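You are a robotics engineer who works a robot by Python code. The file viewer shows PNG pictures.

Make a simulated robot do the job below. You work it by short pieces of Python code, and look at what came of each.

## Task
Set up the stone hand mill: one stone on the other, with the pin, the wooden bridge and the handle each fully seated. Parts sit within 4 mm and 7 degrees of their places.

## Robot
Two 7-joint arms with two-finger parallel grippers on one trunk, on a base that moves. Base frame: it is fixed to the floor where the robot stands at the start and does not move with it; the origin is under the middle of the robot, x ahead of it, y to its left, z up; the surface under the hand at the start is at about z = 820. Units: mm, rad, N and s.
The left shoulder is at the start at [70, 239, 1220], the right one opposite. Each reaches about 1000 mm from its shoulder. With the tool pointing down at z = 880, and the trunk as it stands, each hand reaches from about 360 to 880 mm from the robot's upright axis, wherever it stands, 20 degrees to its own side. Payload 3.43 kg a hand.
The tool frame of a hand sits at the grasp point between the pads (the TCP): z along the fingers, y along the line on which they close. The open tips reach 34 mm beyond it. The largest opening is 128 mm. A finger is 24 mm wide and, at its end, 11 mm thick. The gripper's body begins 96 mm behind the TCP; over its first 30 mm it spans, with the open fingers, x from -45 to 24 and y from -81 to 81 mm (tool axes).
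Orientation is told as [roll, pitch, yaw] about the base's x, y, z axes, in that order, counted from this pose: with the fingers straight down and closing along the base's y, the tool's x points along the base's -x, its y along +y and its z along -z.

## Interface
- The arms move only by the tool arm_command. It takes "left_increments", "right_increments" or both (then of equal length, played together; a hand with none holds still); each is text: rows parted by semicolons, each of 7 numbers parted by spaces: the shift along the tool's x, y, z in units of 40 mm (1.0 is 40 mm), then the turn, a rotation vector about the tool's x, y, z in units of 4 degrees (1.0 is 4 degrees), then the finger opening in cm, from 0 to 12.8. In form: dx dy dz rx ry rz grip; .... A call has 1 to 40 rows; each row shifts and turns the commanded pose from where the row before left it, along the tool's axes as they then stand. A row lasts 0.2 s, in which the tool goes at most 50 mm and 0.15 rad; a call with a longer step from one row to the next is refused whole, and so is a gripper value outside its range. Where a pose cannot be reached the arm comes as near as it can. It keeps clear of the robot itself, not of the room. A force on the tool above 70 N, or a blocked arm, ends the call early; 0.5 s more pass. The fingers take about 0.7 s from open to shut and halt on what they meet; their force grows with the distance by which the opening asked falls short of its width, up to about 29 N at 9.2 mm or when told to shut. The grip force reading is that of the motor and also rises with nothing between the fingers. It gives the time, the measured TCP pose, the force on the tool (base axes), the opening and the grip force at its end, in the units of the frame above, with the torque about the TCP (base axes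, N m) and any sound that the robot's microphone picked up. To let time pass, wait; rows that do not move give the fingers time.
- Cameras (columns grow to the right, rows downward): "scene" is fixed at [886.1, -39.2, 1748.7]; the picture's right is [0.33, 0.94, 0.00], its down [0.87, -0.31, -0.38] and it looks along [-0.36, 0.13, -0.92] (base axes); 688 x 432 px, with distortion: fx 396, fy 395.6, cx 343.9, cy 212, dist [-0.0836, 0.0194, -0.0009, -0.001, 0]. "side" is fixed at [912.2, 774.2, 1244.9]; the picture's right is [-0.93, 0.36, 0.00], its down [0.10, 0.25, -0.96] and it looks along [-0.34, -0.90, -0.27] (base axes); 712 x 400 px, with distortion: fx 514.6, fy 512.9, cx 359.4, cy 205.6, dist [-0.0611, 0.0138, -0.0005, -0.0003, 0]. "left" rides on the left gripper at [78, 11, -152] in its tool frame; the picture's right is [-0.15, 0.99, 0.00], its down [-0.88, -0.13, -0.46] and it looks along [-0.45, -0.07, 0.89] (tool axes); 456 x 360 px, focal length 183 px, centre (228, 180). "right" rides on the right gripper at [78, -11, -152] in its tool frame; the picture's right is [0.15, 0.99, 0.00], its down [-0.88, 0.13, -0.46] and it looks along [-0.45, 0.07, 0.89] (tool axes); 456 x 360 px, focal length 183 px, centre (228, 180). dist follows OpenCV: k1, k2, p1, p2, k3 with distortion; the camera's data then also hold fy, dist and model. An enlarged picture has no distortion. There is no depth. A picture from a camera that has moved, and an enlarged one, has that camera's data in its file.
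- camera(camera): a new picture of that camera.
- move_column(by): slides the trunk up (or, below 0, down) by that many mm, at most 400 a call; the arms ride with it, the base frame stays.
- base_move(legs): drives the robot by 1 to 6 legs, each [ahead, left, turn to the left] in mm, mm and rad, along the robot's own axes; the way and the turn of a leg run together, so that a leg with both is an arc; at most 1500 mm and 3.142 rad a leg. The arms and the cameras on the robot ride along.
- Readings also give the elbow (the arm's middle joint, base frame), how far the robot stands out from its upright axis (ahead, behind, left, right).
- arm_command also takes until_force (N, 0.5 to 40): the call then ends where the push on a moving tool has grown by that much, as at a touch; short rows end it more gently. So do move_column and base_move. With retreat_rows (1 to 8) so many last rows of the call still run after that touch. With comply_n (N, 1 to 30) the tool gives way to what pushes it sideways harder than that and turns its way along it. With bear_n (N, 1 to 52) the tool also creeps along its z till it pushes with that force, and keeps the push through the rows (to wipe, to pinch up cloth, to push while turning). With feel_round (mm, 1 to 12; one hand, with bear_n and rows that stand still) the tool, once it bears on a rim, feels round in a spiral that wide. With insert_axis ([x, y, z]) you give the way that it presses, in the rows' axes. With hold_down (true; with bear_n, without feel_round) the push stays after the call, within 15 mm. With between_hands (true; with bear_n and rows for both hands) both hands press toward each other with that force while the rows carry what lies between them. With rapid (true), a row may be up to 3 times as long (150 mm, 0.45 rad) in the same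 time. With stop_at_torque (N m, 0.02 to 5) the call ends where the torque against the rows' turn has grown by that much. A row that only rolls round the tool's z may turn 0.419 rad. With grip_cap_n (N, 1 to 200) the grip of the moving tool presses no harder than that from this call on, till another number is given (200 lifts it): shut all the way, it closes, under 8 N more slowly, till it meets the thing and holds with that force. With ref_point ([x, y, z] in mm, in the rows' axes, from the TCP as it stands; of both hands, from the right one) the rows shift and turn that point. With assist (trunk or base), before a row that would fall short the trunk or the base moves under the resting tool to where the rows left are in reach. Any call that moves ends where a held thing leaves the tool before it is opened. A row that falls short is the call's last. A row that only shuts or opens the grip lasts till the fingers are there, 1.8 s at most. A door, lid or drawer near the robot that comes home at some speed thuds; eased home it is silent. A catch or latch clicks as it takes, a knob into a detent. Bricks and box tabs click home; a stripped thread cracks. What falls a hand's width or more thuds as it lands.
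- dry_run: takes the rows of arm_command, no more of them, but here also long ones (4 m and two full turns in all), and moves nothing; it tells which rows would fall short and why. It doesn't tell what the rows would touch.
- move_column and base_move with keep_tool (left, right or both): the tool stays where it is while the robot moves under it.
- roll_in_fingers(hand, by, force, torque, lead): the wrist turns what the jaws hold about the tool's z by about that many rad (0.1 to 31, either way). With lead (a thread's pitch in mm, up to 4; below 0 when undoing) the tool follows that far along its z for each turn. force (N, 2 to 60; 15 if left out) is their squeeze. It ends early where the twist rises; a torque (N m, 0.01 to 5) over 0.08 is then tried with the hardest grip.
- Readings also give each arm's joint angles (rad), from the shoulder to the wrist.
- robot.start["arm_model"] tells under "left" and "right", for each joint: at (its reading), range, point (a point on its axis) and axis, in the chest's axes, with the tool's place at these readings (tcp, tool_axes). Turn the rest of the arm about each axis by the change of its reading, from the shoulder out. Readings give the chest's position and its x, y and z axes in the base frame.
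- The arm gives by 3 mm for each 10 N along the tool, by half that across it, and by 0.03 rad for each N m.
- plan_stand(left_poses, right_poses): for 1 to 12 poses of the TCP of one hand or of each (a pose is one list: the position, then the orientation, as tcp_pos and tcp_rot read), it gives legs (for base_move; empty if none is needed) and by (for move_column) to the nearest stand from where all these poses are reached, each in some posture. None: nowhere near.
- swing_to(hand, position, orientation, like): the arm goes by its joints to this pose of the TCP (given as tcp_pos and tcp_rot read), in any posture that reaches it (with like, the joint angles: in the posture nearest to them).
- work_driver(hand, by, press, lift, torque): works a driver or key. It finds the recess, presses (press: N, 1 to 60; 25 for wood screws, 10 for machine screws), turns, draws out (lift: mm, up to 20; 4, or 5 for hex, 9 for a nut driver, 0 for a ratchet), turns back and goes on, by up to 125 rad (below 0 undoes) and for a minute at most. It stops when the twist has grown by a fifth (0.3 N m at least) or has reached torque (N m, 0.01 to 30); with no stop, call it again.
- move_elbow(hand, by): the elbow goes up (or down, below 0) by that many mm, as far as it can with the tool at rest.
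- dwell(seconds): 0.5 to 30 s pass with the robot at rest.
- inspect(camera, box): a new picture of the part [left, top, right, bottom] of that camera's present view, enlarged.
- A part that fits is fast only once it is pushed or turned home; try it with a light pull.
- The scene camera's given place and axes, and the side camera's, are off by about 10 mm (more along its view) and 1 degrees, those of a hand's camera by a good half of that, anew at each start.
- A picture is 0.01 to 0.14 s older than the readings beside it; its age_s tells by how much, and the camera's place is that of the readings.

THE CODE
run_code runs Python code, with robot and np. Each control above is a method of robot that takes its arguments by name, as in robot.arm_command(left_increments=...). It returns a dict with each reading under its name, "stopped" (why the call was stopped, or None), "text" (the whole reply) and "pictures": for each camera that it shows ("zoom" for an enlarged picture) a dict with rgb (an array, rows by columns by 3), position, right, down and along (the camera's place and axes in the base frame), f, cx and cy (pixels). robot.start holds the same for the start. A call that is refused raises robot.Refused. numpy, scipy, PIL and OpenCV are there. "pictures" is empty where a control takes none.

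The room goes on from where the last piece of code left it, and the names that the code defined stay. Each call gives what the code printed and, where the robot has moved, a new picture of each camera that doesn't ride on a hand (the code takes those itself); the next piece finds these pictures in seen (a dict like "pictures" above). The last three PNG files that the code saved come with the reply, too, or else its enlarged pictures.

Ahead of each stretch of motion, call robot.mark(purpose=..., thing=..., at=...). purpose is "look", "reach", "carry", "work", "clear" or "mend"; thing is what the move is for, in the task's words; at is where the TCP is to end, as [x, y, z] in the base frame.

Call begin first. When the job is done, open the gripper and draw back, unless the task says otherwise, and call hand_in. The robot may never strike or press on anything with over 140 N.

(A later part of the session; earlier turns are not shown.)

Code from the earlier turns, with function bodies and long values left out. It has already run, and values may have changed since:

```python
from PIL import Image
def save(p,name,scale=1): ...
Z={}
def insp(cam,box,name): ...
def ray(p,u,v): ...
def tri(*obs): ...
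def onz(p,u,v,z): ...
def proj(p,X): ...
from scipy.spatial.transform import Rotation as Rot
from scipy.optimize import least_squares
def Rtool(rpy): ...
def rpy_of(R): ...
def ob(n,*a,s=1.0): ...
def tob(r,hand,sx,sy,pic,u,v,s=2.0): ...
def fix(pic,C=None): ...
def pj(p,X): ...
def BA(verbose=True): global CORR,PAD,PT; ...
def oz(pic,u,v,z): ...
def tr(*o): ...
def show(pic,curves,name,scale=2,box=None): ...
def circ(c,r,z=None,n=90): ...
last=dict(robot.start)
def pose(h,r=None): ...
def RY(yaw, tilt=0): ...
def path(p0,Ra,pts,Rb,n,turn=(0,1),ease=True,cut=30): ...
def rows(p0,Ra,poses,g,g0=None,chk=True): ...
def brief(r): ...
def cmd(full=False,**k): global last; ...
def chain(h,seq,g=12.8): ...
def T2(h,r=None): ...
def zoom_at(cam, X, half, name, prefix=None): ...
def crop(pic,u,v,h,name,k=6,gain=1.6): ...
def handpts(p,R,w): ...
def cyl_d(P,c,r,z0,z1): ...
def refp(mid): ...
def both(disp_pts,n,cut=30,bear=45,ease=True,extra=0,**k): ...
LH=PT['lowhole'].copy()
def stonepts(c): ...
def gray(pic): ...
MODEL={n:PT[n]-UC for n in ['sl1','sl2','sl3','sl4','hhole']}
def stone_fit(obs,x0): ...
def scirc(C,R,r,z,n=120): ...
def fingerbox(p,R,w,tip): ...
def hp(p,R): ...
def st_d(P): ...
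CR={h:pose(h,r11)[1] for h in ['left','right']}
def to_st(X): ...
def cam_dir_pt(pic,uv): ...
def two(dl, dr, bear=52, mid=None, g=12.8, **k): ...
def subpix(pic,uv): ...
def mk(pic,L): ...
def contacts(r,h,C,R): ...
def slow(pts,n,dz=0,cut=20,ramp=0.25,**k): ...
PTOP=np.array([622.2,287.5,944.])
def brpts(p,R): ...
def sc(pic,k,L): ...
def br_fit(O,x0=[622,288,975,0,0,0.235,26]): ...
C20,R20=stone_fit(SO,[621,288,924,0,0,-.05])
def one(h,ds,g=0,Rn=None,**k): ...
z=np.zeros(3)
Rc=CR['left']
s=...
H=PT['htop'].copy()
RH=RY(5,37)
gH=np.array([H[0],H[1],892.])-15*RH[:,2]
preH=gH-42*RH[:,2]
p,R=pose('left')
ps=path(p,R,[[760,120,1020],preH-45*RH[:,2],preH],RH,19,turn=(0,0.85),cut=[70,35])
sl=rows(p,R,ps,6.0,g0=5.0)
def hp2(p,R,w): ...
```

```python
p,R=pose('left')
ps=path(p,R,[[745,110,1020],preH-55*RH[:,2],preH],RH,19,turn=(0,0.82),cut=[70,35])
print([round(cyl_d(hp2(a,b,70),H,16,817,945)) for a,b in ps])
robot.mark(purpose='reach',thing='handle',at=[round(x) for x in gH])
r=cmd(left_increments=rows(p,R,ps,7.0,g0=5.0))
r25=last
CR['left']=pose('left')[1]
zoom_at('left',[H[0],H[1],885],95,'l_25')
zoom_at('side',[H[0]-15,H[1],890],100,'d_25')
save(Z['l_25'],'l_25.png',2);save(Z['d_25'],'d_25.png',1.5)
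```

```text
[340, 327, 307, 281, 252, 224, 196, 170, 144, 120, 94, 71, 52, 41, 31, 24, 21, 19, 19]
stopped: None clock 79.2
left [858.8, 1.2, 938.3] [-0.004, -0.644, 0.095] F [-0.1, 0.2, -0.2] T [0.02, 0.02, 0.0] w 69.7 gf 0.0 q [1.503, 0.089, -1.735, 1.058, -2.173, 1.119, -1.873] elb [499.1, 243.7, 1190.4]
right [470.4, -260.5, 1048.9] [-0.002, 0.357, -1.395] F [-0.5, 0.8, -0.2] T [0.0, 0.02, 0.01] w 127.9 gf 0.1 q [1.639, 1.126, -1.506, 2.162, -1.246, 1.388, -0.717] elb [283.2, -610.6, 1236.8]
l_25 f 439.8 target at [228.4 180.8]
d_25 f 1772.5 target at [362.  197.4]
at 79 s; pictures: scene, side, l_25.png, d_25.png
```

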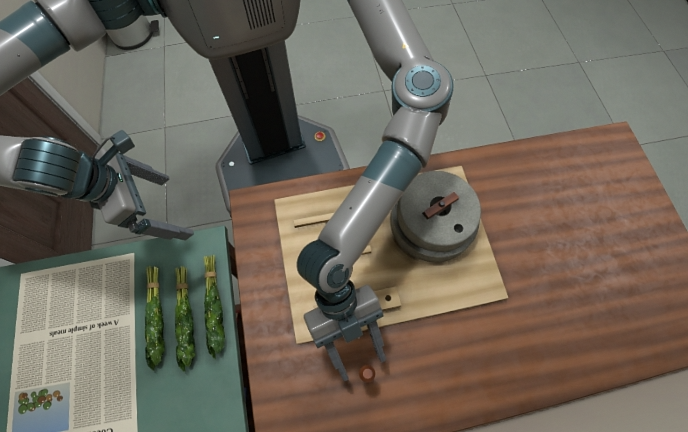

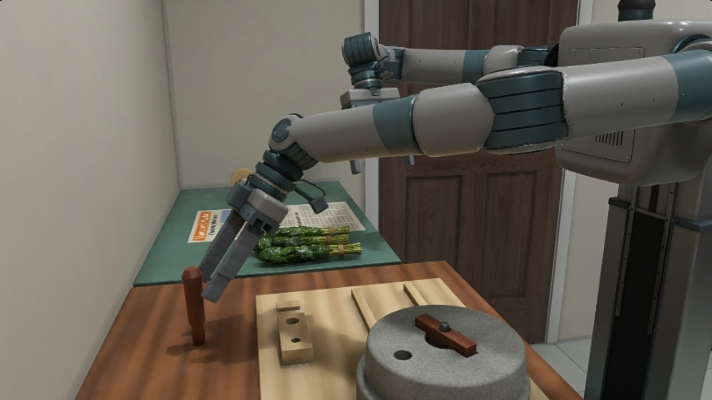

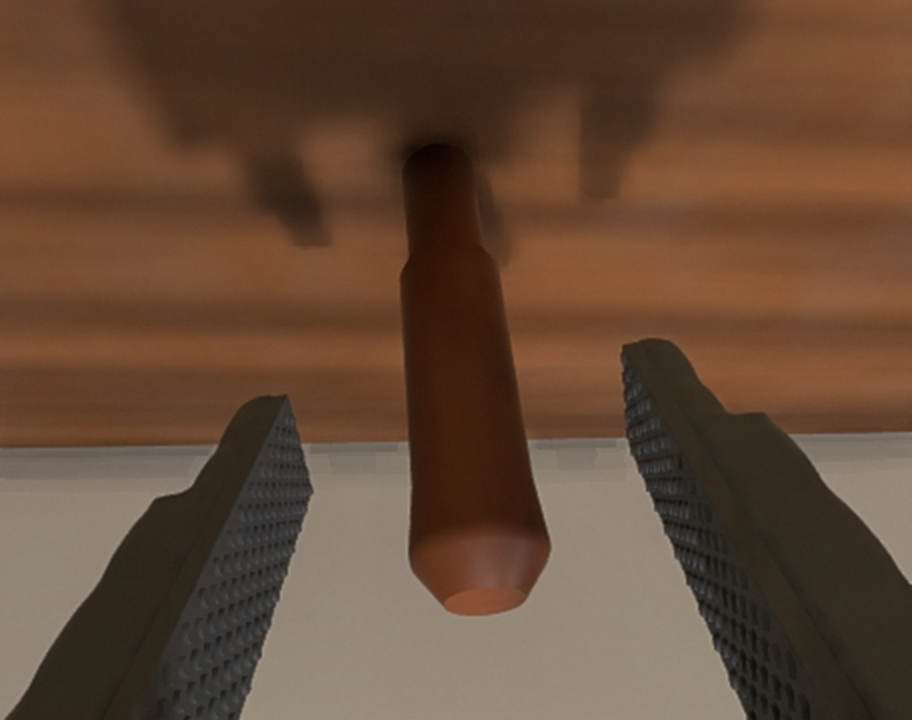

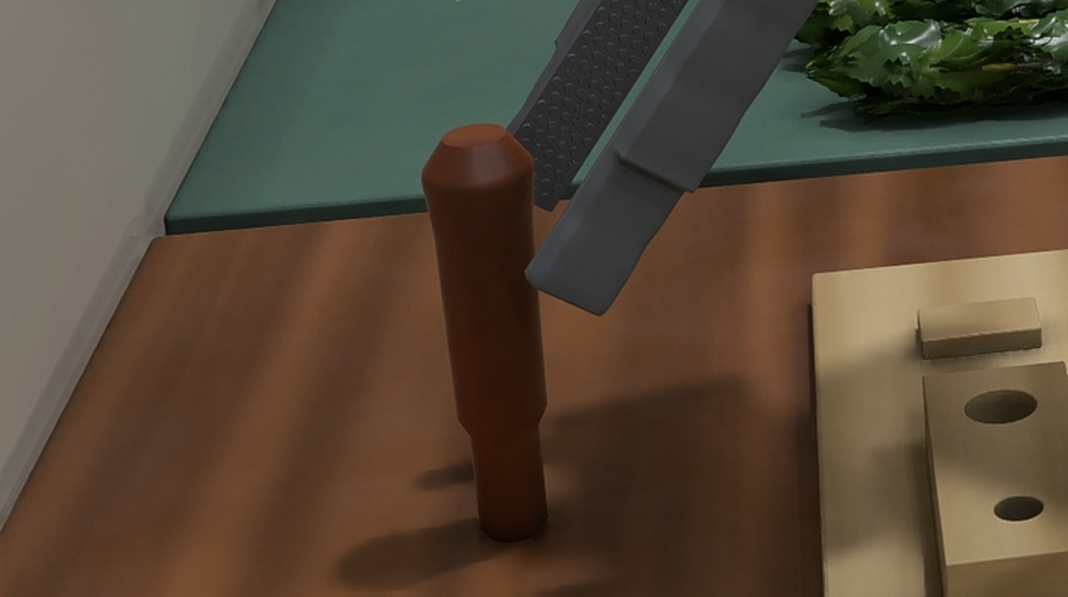

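```python
p,R=pose('left')
t1=tr(('l_25',486/2,601/2),('d_25',474/1.5,135/1.5));print('top',t1,H)
t2=tr(('l_25',451/2,275/2),('d_25',502/1.5,410/1.5));print('shoulder',t2)
for X in (t1[0],t2[0],H): print('tool',(R.T@(X-p)).round(1))
print('pad corners pred',[(pj(fix('l_25'),p+R@np.array([11.5,sy*35.7,37.6]))*2).round(0) for sy in(-1,1)],'seen (287,395) (623,346)')
```

```text
top (array([893.3,   5.4, 945.3]), [1.1, 1.1]) [893.22480713   4.02792907 943.95968271]
shoulder (array([893.6,   5.2, 856.9]), [1.0, 1.0])
tool [-32.    1.   15.3]
tool [20.9  1.  86.1]
tool [-31.   -0.4  16.2]
pad corners pred [array([289., 392.]), array([621., 344.])] seen (287,395) (623,346)
at 79 s; pictures: none, as the robot has not moved
```

```python
Rc=CR['left']
d=42.5*Rc[:,2]+1.0*Rc[:,1]
ps=path(np.zeros(3),Rc,[d],Rc,5)
s=rows(np.zeros(3),Rc,ps,[6.2,5.4,4.6,4.0,3.7])+'; '+'; '.join('0 0 0 0 0 0 %.1f'%g for g in (3.1,2.5,0))
r=cmd(left_increments=s)
r26=last
zoom_at('left',[H[0],H[1],880],110,'l_26')
zoom_at('side',[H[0]-15,H[1],890],100,'d_26')
save(Z['l_26'],'l_26.png',2);save(Z['d_26'],'d_26.png',1.5)
```

```text
stopped: None clock 81.7
left [883.6, 4.5, 904.6] [0.001, -0.645, 0.088] F [0.6, -0.9, 0.7] T [-0.04, -0.06, -0.01] w 27.9 gf 28.6 q [1.447, 0.028, -1.74, 0.866, -2.159, 1.025, -1.972] elb [492.4, 213.5, 1163.0]
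right [470.3, -260.6, 1048.8] [-0.002, 0.357, -1.395] F [-0.5, 0.1, -0.1] T [0.01, 0.01, 0.01] w 127.9 gf 0.1 q [1.639, 1.126, -1.506, 2.162, -1.246, 1.388, -0.717] elb [283.2, -610.6, 1236.8]
l_26 f 379.8 target at [229.1 181.3]
d_26 f 1772.5 target at [362.  197.4]
at 82 s; pictures: scene, side, l_26.png, d_26.png
```

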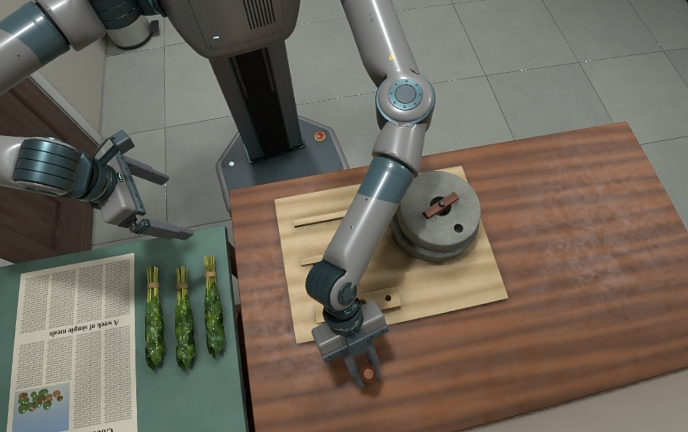

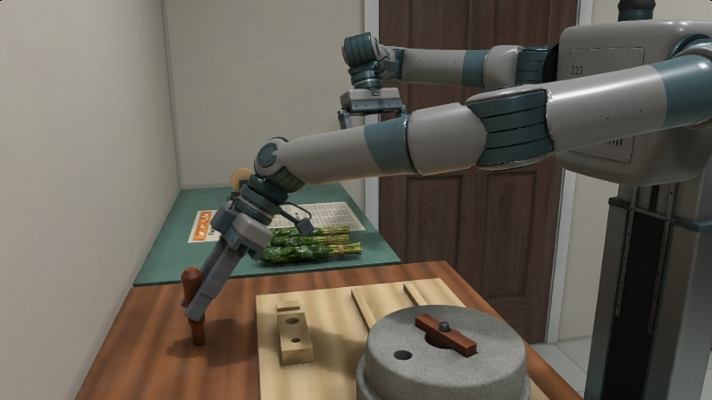

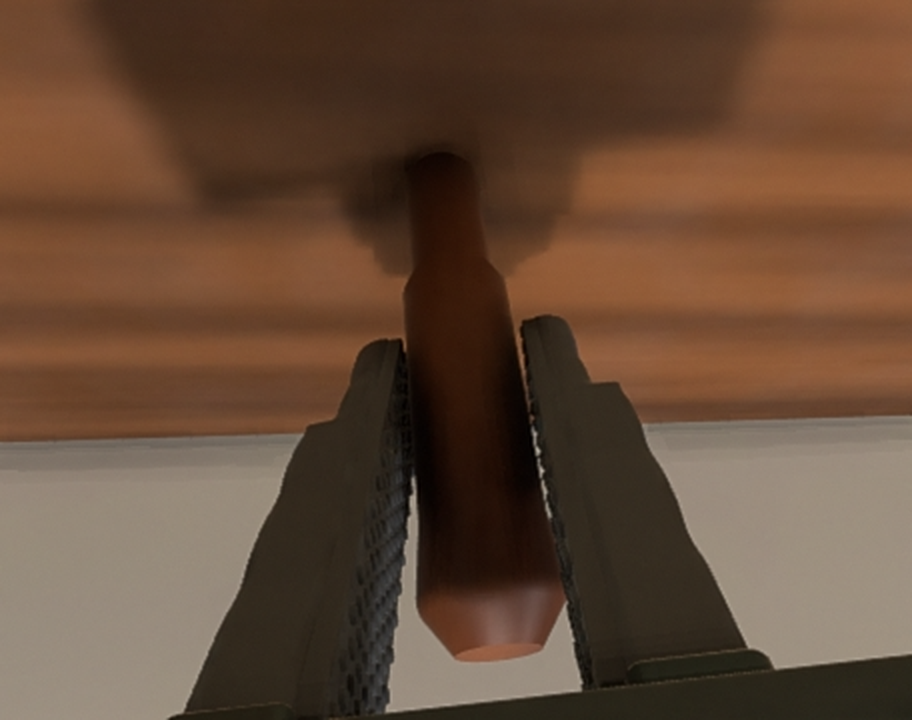

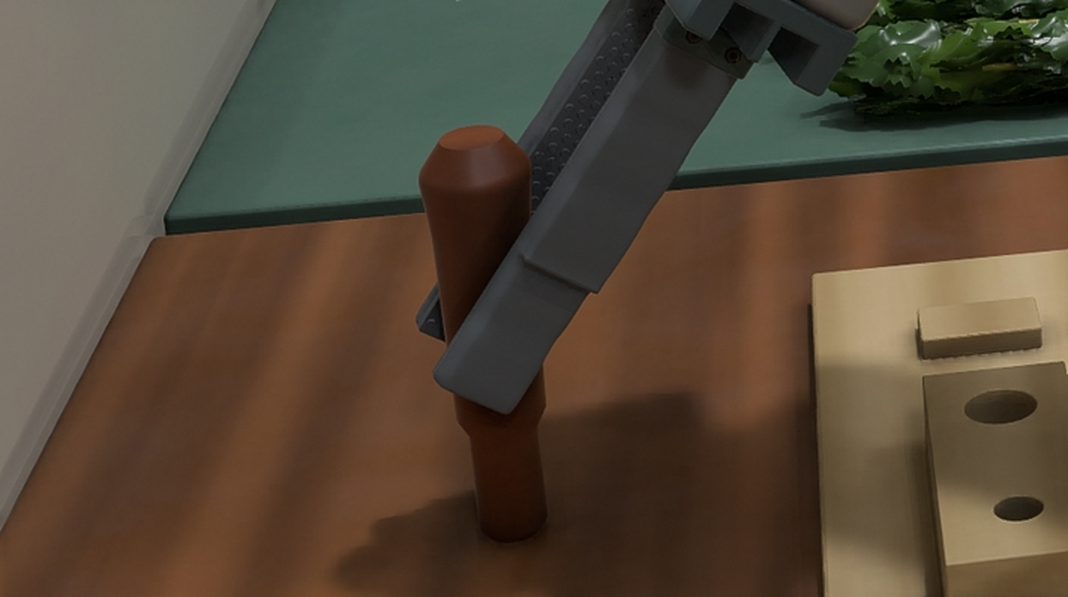

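```python
p,R=pose('left')
HH=C20+R20@MODEL['hhole'];off=np.array([893.5,4.8,817.])-p
g=HH+[0,0,7]-off;print('hole',HH,'goal',g)
ps=path(p,R,[p+[0,0,50],[770,170,1040],[g[0],g[1],1040],g],R,20,cut=[35,60,14])
print([round(cyl_d(circ(a+off,10),LH,105,828,925)) for a,b in ps])
robot.mark(purpose='carry',thing='handle',at=[round(g[0]),round(g[1]),round(g[2]-37)])
r=cmd(left_increments=rows(p,R,ps,0))
r27=last
CR['left']=pose('left')[1]
zoom_at('left',HH+[0,0,20],50,'l_27')
zoom_at('side',HH+[0,0,60],130,'d_27w')
zoom_at('side',HH+[0,0,15],59,'d_27')
save(Z['l_27'],'l_27.png',2);save(Z['d_27'],'d_27.png',1.5);save(Z['d_27w'],'d_27w.png',1.5)
```

```text
hole [682.0725217  304.00740955 923.23984078] goal [ 672.1725217   303.70740955 1017.83984078]
[278, 278, 275, 264, 241, 216, 191, 167, 142, 118, 94, 70, 48, 31, 27, 27, 27, 20, 9, 5]
stopped: None clock 86.9
left [671.8, 303.3, 1017.0] [0.002, -0.644, 0.087] F [0.9, 0.8, -0.5] T [-0.02, 0.01, -0.02] w 27.9 gf 28.5 q [1.66, 0.962, -1.735, 2.049, -2.196, 1.25, -1.833] elb [343.0, 573.8, 1244.4]
right [469.3, -259.1, 1051.3] [-0.002, 0.357, -1.395] F [0.2, 0.5, 0.3] T [-0.01, -0.01, 0.02] w 127.9 gf 0.0 q [1.637, 1.127, -1.506, 2.161, -1.246, 1.388, -0.721] elb [283.2, -610.6, 1236.8]
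l_27 f 835.0 target at [231.2 181.8]
d_27w f 1373.2 target at [356.1 196.4]
d_27 f 2982.5 target at [355. 197.]
at 87 s; pictures: scene, side, l_27.png, d_27.png, d_27w.png
```

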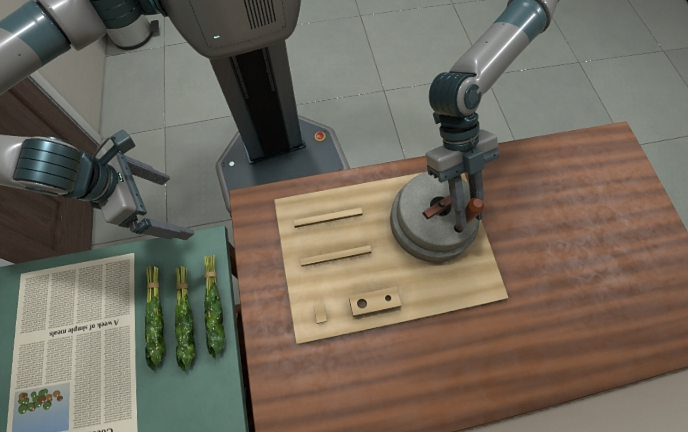

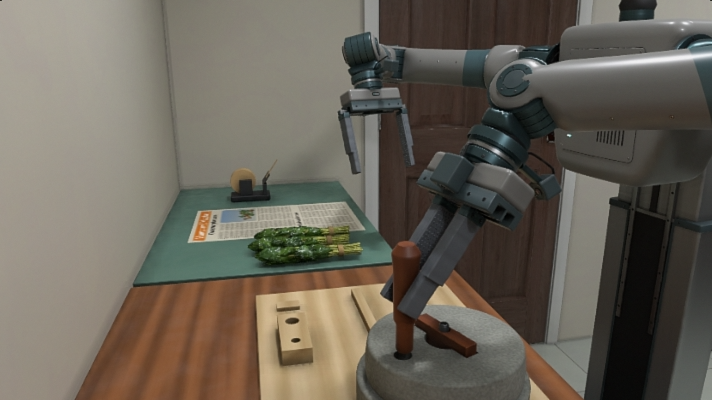

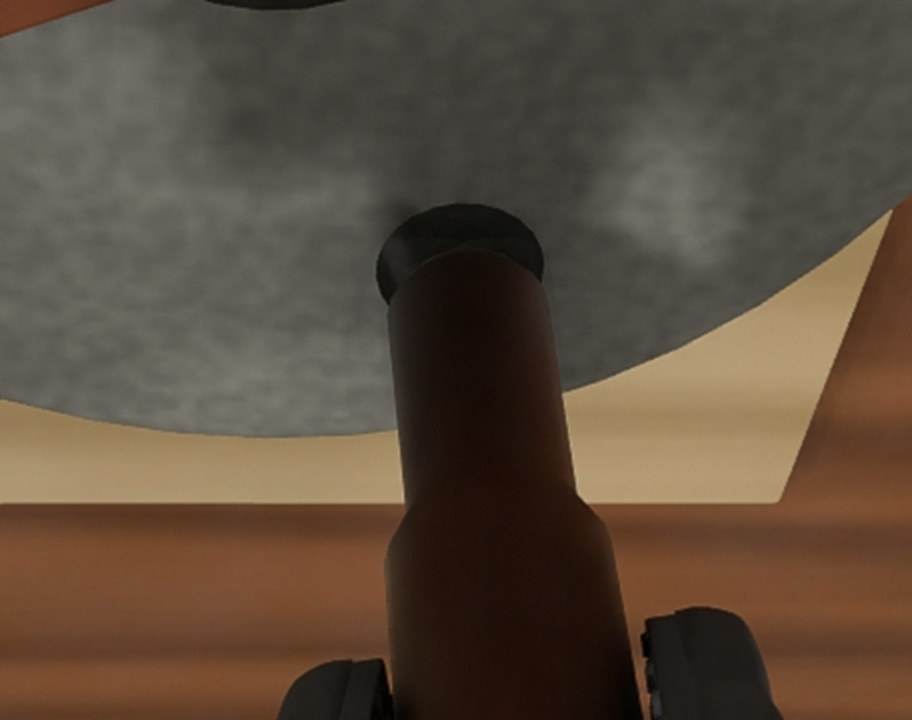

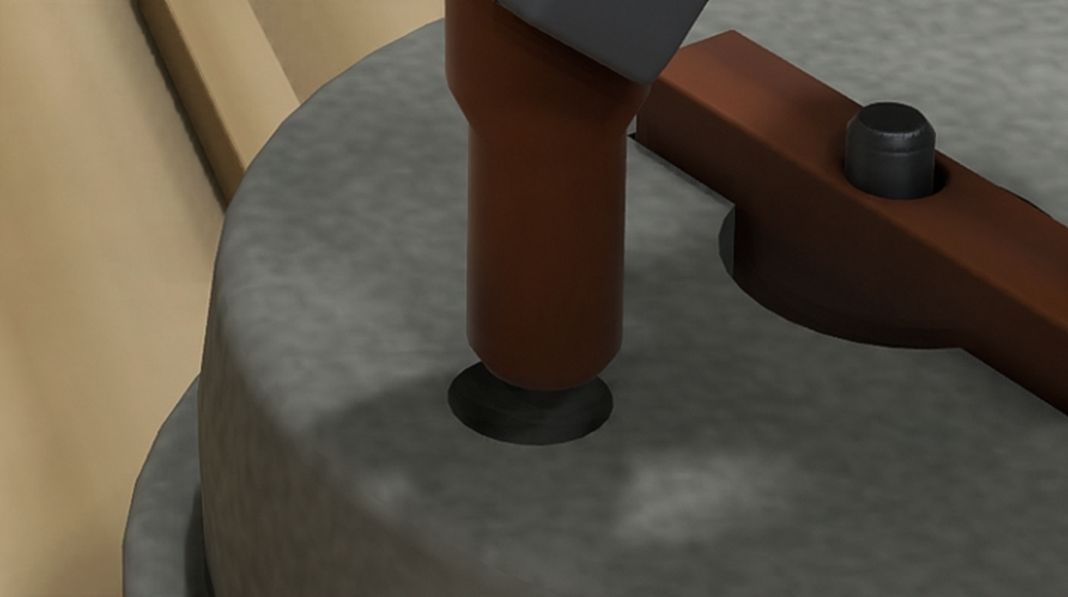

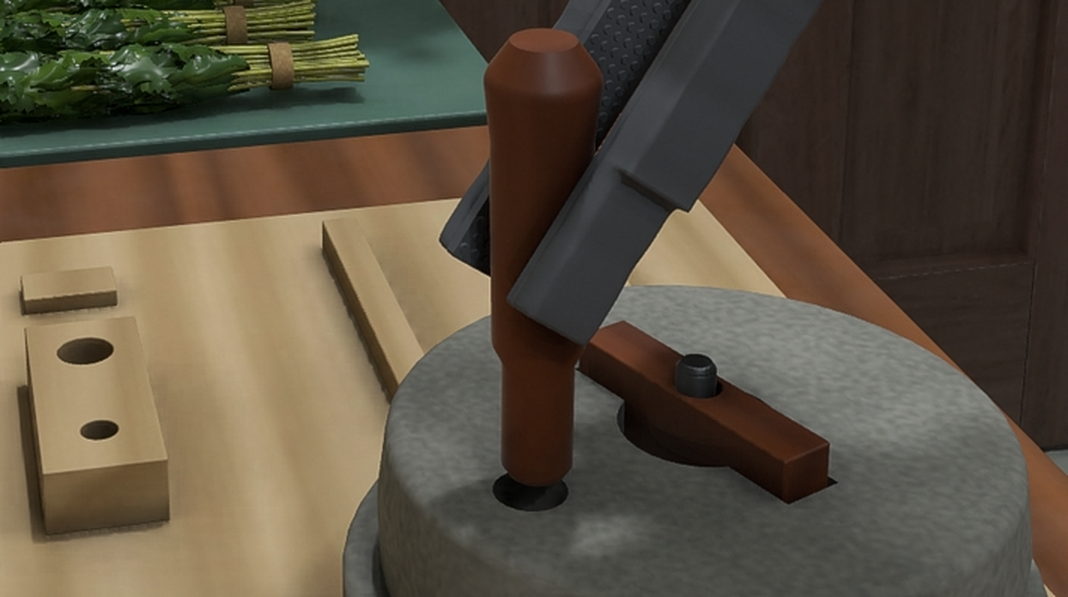

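```python
hole=tr(('l_27',460/2,265/2),('d_27',530.5/1.5,401/1.5));tip=tr(('l_27',468.5/2,309/2),('d_27',544.5/1.5,342/1.5));up_=tr(('l_27',491/2,500/2),('d_27',548/1.5,128/1.5))
print(hole,tip,up_,'offset',tip[0]-hole[0])
zoom_at('scene',HH+[0,0,100],57,'s_27')
print(pj(fix('d_27w'),tip[0]+[0,0,124])*1.5, pj(fix('s_27'),tip[0]+[0,0,124]))
```

```text
(array([683.5, 305.4, 924.8]), [0.8, 0.8]) (array([682.1, 306. , 933.5]), [1.0, 1.0]) (array([681.9, 306.1, 963.6]), [0.7, 0.7]) offset [-1.4  0.6  8.7]
s_27 f 2318.3 target at [344.5 219.7]
[542.0005386   38.90980367] [381.95073924 175.6748917 ]
at 87 s; pictures: s_27.png
```

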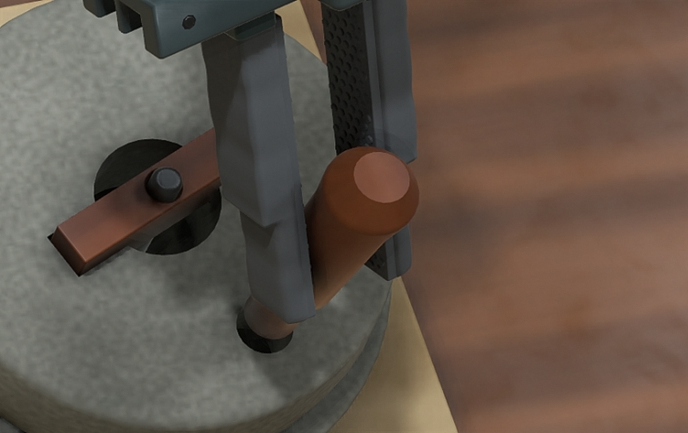

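```python
ds=[[1.5,-0.6,-2]]+[[1.5,-0.6,-2-4.5*i] for i in range(1,11)]
r=one('left',ds,until_force=8)
r28=last
zoom_at('side',HH+[0,0,40],130,'d_28w')
zoom_at('side',HH+[0,0,15],59,'d_28')
zoom_at('left',HH+[0,0,20],60,'l_28')
```

```text
stopped: stopped in row 11 (left hand): the force on the tool changed by as much as was asked; the commanded pose now lies on the row's line, as far along as the tool got clock 89.6
left [673.7, 302.9, 982.3] [0.001, -0.645, 0.089] F [0.0, -0.2, 0.7] T [-0.05, 0.0, -0.01] w 27.9 gf 28.4 q [1.595, 0.953, -1.763, 2.033, -2.271, 1.203, -1.798] elb [343.9, 569.5, 1230.9]
right [469.7, -259.2, 1051.0] [-0.003, 0.357, -1.395] F [0.8, -0.2, -0.3] T [0.0, 0.0, -0.03] w 127.9 gf 0.0 q [1.634, 1.126, -1.51, 2.159, -1.251, 1.384, -0.723] elb [282.1, -612.6, 1242.6]
d_28w f 1368.4 target at [355.1 197. ]
d_28 f 2982.5 target at [355. 197.]
l_28 f 696.3 target at [231.2 182.1]
at 90 s; pictures: scene, side, d_28w.png, d_28.png, l_28.png
```

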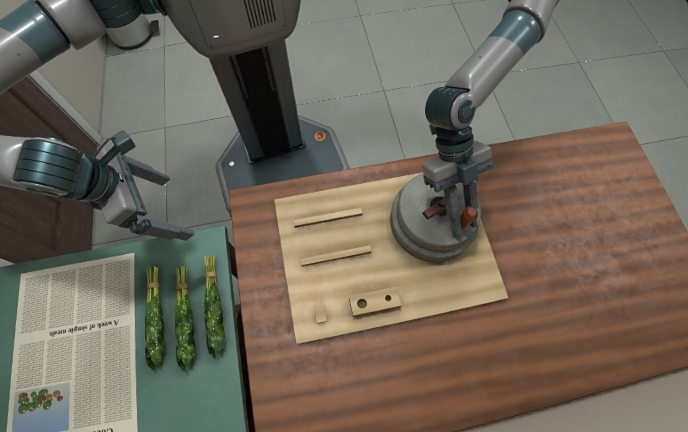

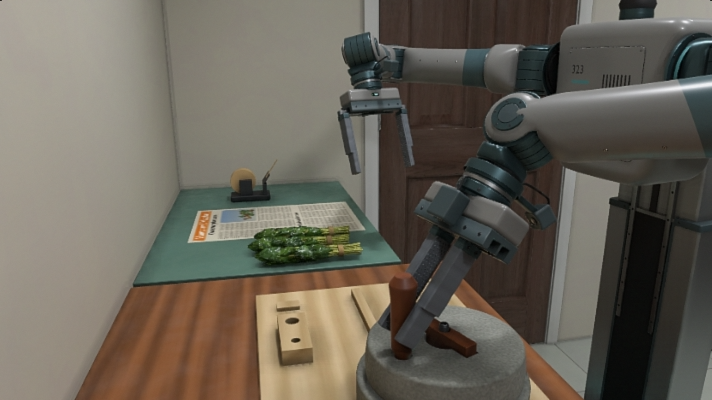

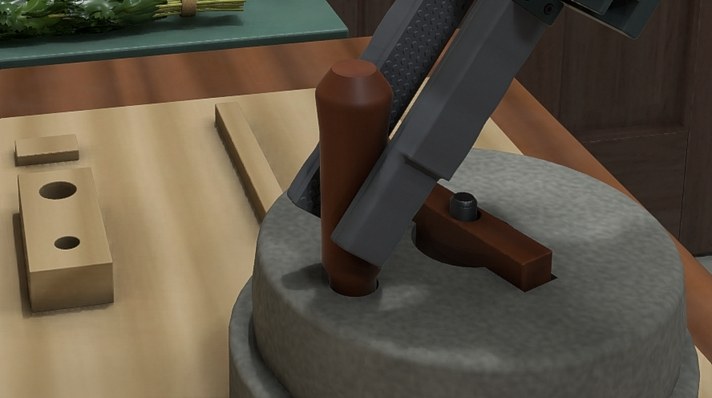

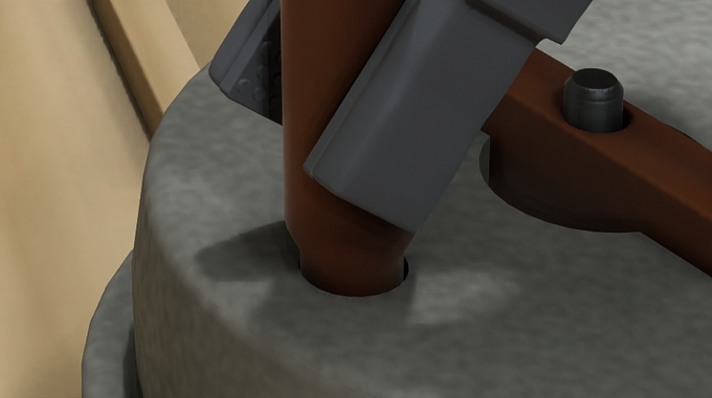

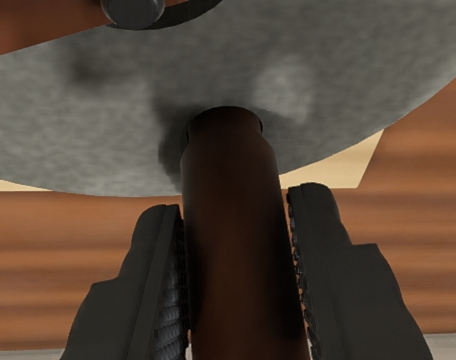

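```python
robot.mark(purpose='work',thing='handle',at=[674,303,981])
axv=[float(x) for x in (CR['left'].T@np.array([0,0,-1.])).round(4)]
r=cmd(left_increments='; '.join(['0 0 0 0 0 0 0']*6),bear_n=20,insert_axis=axv,full=True)
r29=last
zoom_at('side',HH+[0,0,15],59,'d_29')
for d in (25,28,30,32): print(d,pj(fix('l_20'),HH+[0,0,-d])*2-pj(fix('l_20'),HH)*2)
show('l_20',[circ(oz('l_20',143.5/2,386.5/2,923.3),10.6,923.3-d,60) for d in (0,26,29,32)],'a.png',scale=5)
Image.open('a.png').crop((180,780,620,1140)).resize((880,720)).save('a.png')
```

```text
clock: 91.0
left_tcp_pos: [674.0, 302.6, 979.7]
left_tcp_rot: [-0.005, -0.663, 0.092]
left_wrist_force: [-0.5, 0.3, 19.5]
left_mean force: [-1.09, 0.51, 14.4]
left_wrist_torque: [0.03, -0.13, 0.04]
left_gripper_width: 27.9
left_finger_force: 28.1
left_joint angles: [1.583, 0.951, -1.761, 2.033, -2.3, 1.197, -1.782]
left_elbow: [344.1, 569.9, 1223.5]
right_tcp_pos: [469.5, -259.9, 1049.4]
right_tcp_rot: [-0.002, 0.357, -1.395]
right_wrist_force: [-0.2, -0.5, -0.1]
right_mean force: [0.19, -0.09, 0.09]
right_wrist_torque: [0.0, 0.0, 0.04]
right_gripper_width: 127.9
right_finger_force: 0.1
right_joint angles: [1.632, 1.126, -1.51, 2.157, -1.251, 1.384, -0.724]
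right_elbow: [287.0, -611.8, 1241.2]
left joints allow a turn about the tool's z of: [1.571, -5.76]
trunk travel left (down, up): [-707.0, 233.0]
robot x, y, heading: [-3.3, 3.8, -0.001]
stands out: [706.0, 299.0, 644.0, 686.0]
chest position: [1.1, -1.4, 1227.2]
chest axes: [[1.0, 0.0, -0.0015], [0.0, 1.0, 0.0009], [0.0015, -0.0009, 1.0]]
d_29 f 2982.5 target at [355. 197.]
25 [ 25.37227331 -40.78430188]
28 [ 28.12610648 -45.21091206]
30 [ 29.93089112 -48.11198761]
32 [ 31.7113787  -50.97400719]
at 91 s; pictures: scene, side, d_29.png, a.png
```

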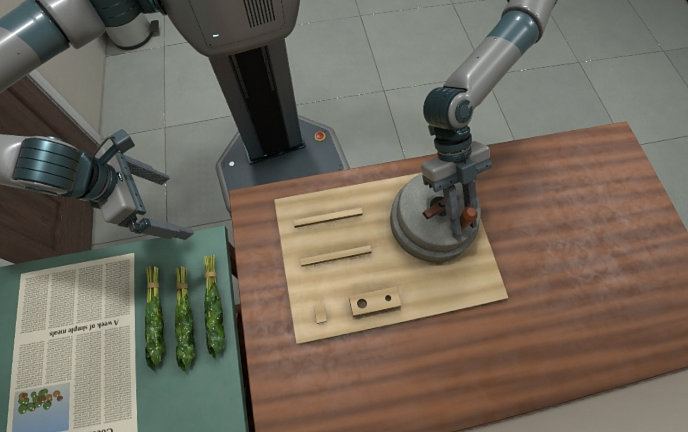

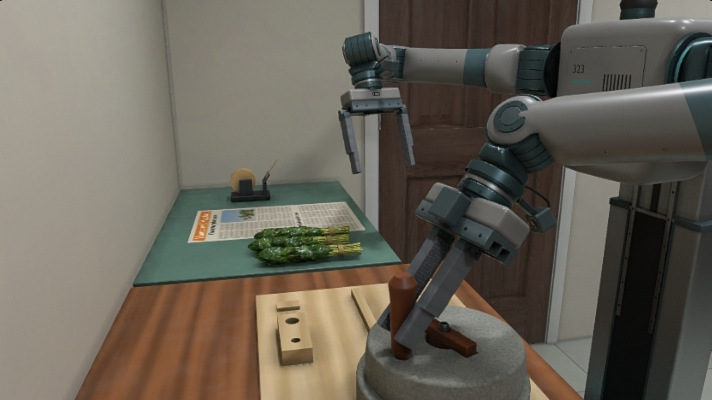

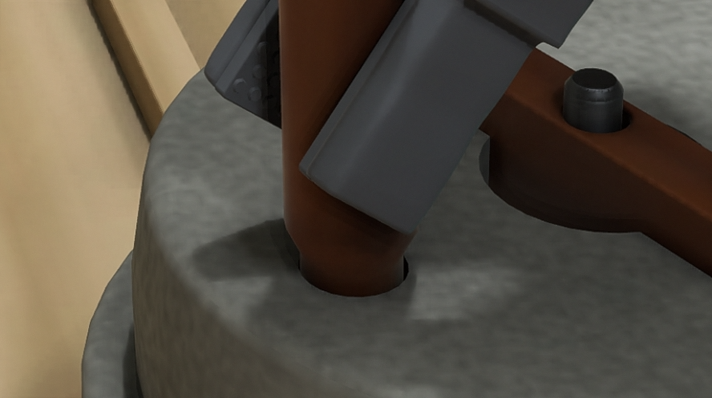

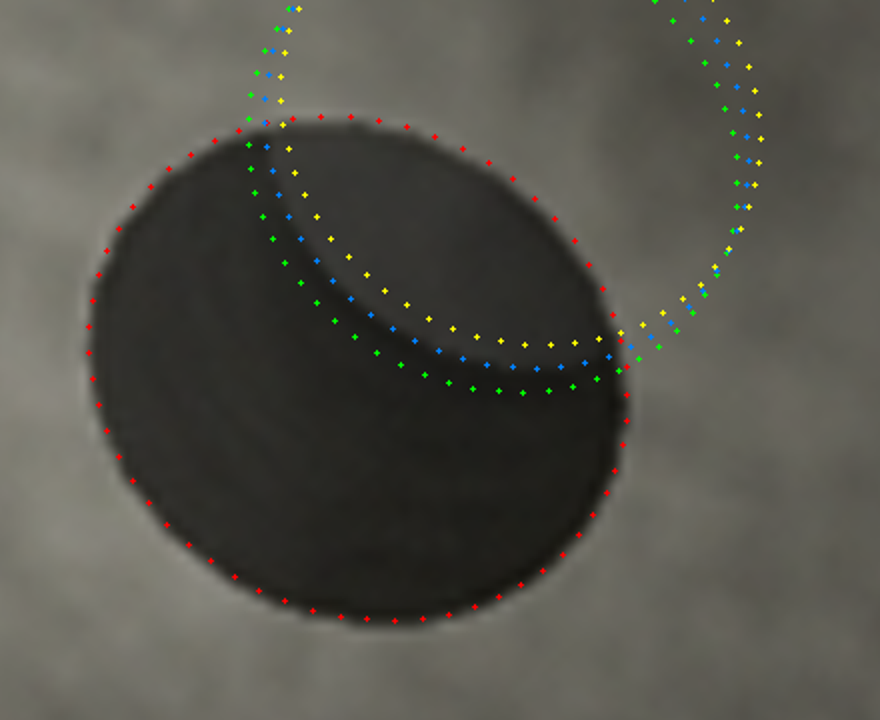

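```python
p,_=pose('left');Rc=CR['left'];z=np.zeros(3)
end=np.array([-125,25,135.])
robot.mark(purpose='clear',thing='handle',at=[round(x) for x in p+end])
ps=path(z,Rc,[-80*Rc[:,2],end],Rc,9,cut=30)
s=rows(z,Rc,[(np.array([0,0,5.5]),Rc),(np.array([0,0,11.]),Rc)],0)+'; 0 0 0 0 0 0 6.5; '+rows(z,Rc,ps,10.0,g0=6.5)
r=cmd(left_increments=s,full=True)
zoom_at('side',LH+[10,0,70],150,'d_30')
zoom_at('scene',LH+[0,0,50],80,'s_30')
zoom_at('left',LH+[20,0,60],90,'l_30')
save(Z['d_30'],'d_30.png',1.5);save(Z['s_30'],'s_30.png',1.5);save(Z['l_30'],'l_30.png',2)
```

```text
clock: 94.3
left_tcp_pos: [548.1, 330.9, 1117.2]
left_tcp_rot: [-0.002, -0.648, 0.086]
left_wrist_force: [-0.7, 0.2, 0.0]
left_wrist_torque: [-0.02, 0.01, -0.01]
left_gripper_width: 99.9
left_finger_force: 0.0
left_joint angles: [1.857, 1.18, -1.632, 2.395, -1.977, 1.456, -1.819]
left_elbow: [257.5, 619.8, 1281.2]
right_tcp_pos: [470.8, -258.8, 1049.6]
right_tcp_rot: [-0.002, 0.357, -1.395]
right_wrist_force: [-0.6, -0.2, 0.5]
right_wrist_torque: [0.0, -0.02, 0.0]
right_gripper_width: 127.9
right_finger_force: 0.0
right_joint angles: [1.634, 1.126, -1.508, 2.159, -1.25, 1.384, -0.723]
right_elbow: [282.0, -612.2, 1240.1]
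left joints allow a turn about the tool's z of: [1.222, -4.887]
trunk travel left (down, up): [-707.0, 233.0]
robot x, y, heading: [-3.3, 3.8, -0.001]
stands out: [583.0, 299.0, 691.0, 685.0]
chest position: [3.0, -0.8, 1226.9]
chest axes: [[1.0, 0.0, -0.0032], [0.0, 1.0, 0.0], [0.0032, 0.0, 1.0]]
d_30 f 1177.9 target at [353.7 207.5]
s_30 f 1667.2 target at [342.1 219.8]
l_30 f 464.2 target at [230.1 181. ]
at 94 s; pictures: scene, side, d_30.png, s_30.png, l_30.png
```

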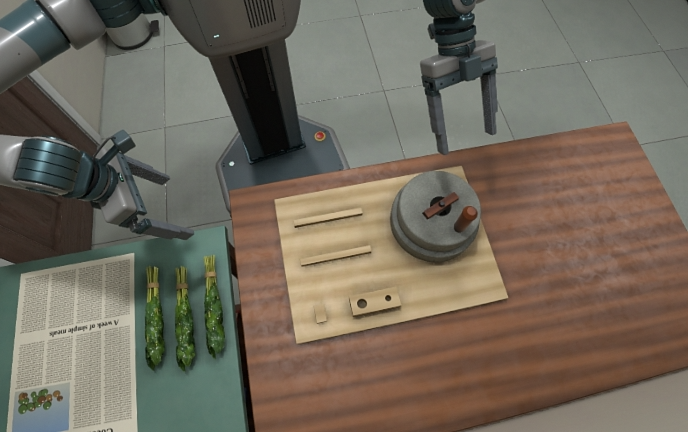

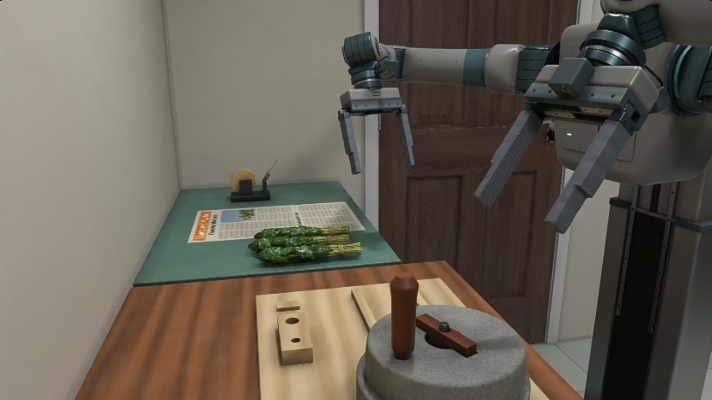

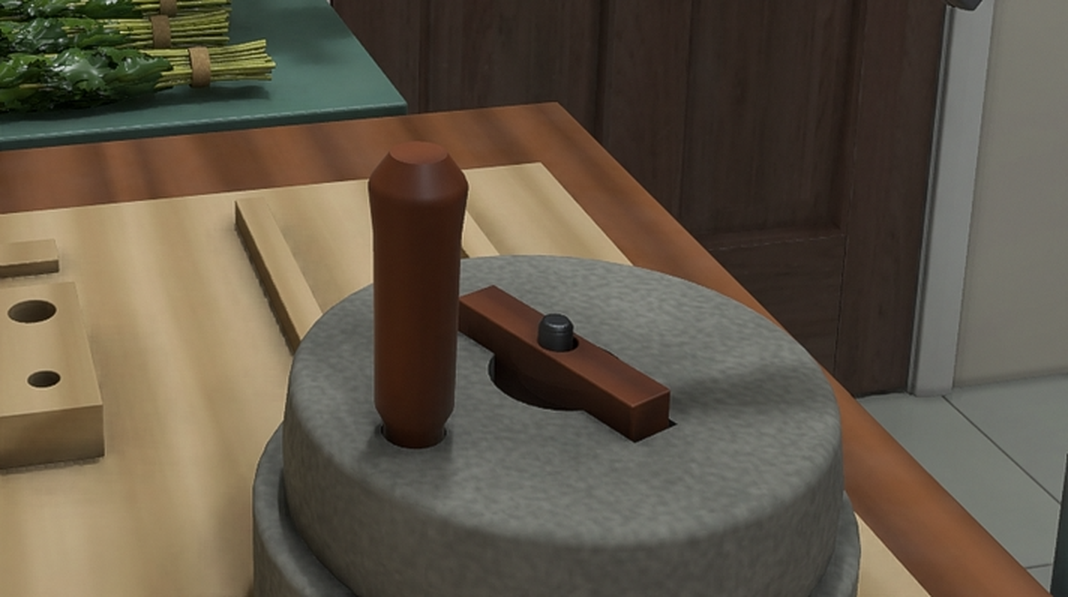

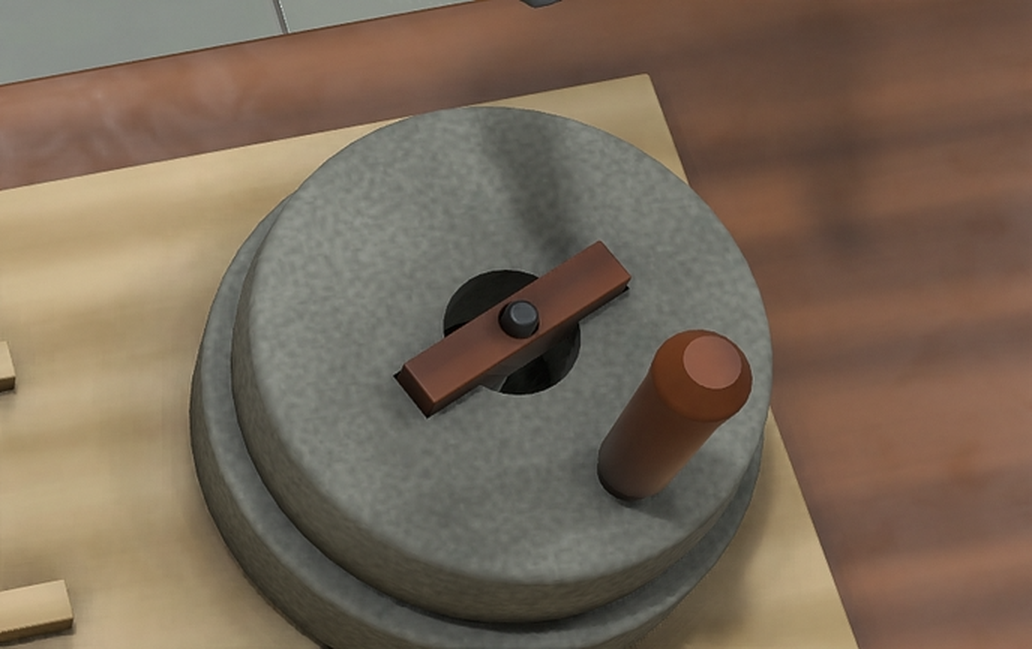

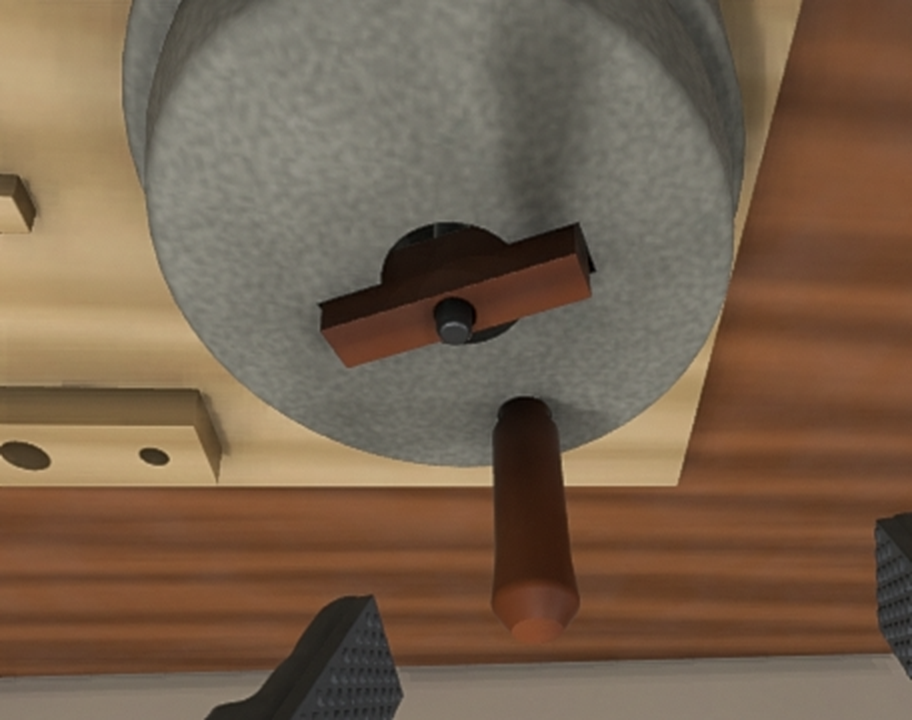

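```python
ht=tr(('d_30',419/1.5,152/1.5),('s_30',712/1.5,361/1.5));print('handle top',ht,'hole',HH.round(1),'bottom z',ht[0][2]-127,'hole floor',HH[2]-29,'lean deg',np.degrees(np.linalg.norm((ht[0]-HH)[:2])/98))
pt=tr(('d_30',556/1.5,319/1.5),('s_30',521/1.5,315/1.5));print('pin top',pt,'hole',LH.round(1))
BO=sc('d_30',1.5,[((1,1,0),633,407),((1,-1,0),669,390),((-1,-1,0),494,286)])+sc('s_30',1.5,[((-1,-1,0),404,365),((-1,1,0),435,402),((1,-1,0),600,239),((1,1,0),631,277)])
def res(x):
    R=Rot.from_rotvec(x[3:6]).as_matrix()
    return np.concatenate([pj(fix(pic),x[:3]+R@np.array([a[1]*8.65,a[0]*44.15,0]))-[u,v] for a,pic,u,v in BO])
S=least_squares(res,[620,289,935,0,0,.23],x_scale=[1,1,1,.01,.01,.01]);print('bridge top',S.x[:3].round(1),np.degrees(S.x[3:]).round(1),'bottom',S.x[2]-27.3,'slot floor',C20[2]-16)
print('stone centre',C20.round(1),'offset',np.linalg.norm((C20-LH)[:2]).round(1))
show('s_30',[scirc(C20,R20,24.4,0),scirc(C20,R20,94,-45),circ(LH,104,LH[2]-3)],'a.png',scale=2)
```

```text
handle top (array([ 682.2,  304. , 1021. ]), [0.2, 0.2]) hole [682.1 304.  923.2] bottom z 894.0 hole floor 894.2398407754006 lean deg 0.07465608180524888
pin top (array([621.4, 287.1, 942.9]), [0.5, 0.5]) hole [621.3 287.8 878.3]
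bridge top [620.6 288.6 934.8] [ 0.2  0.6 13.1] bottom 907.4684370800225 slot floor 907.3521674305883
stone centre [620.  289.3 923.4] offset 1.9
at 94 s; pictures: a.png
```

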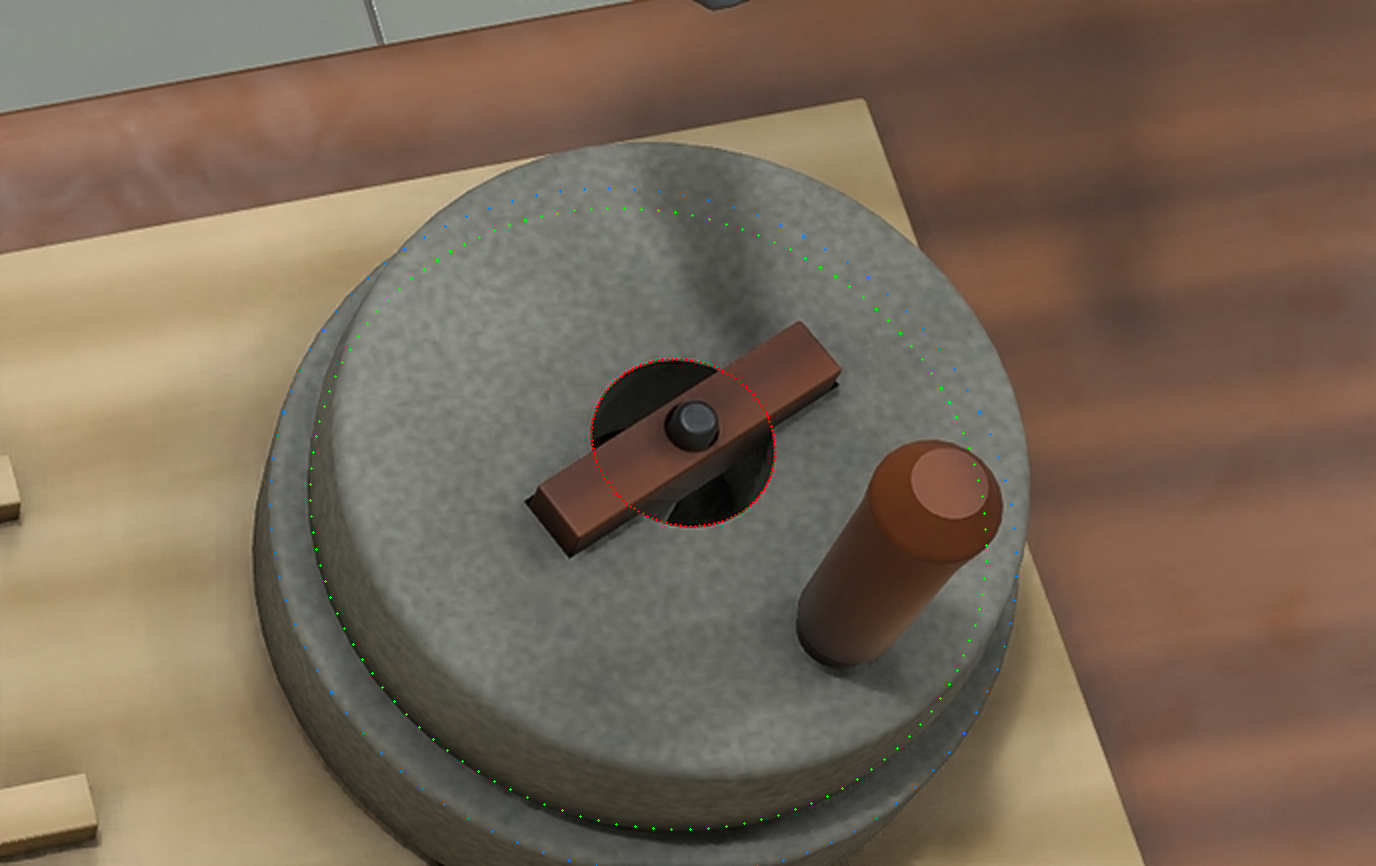

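Request:
hand_in()

```text
Handed in.
```

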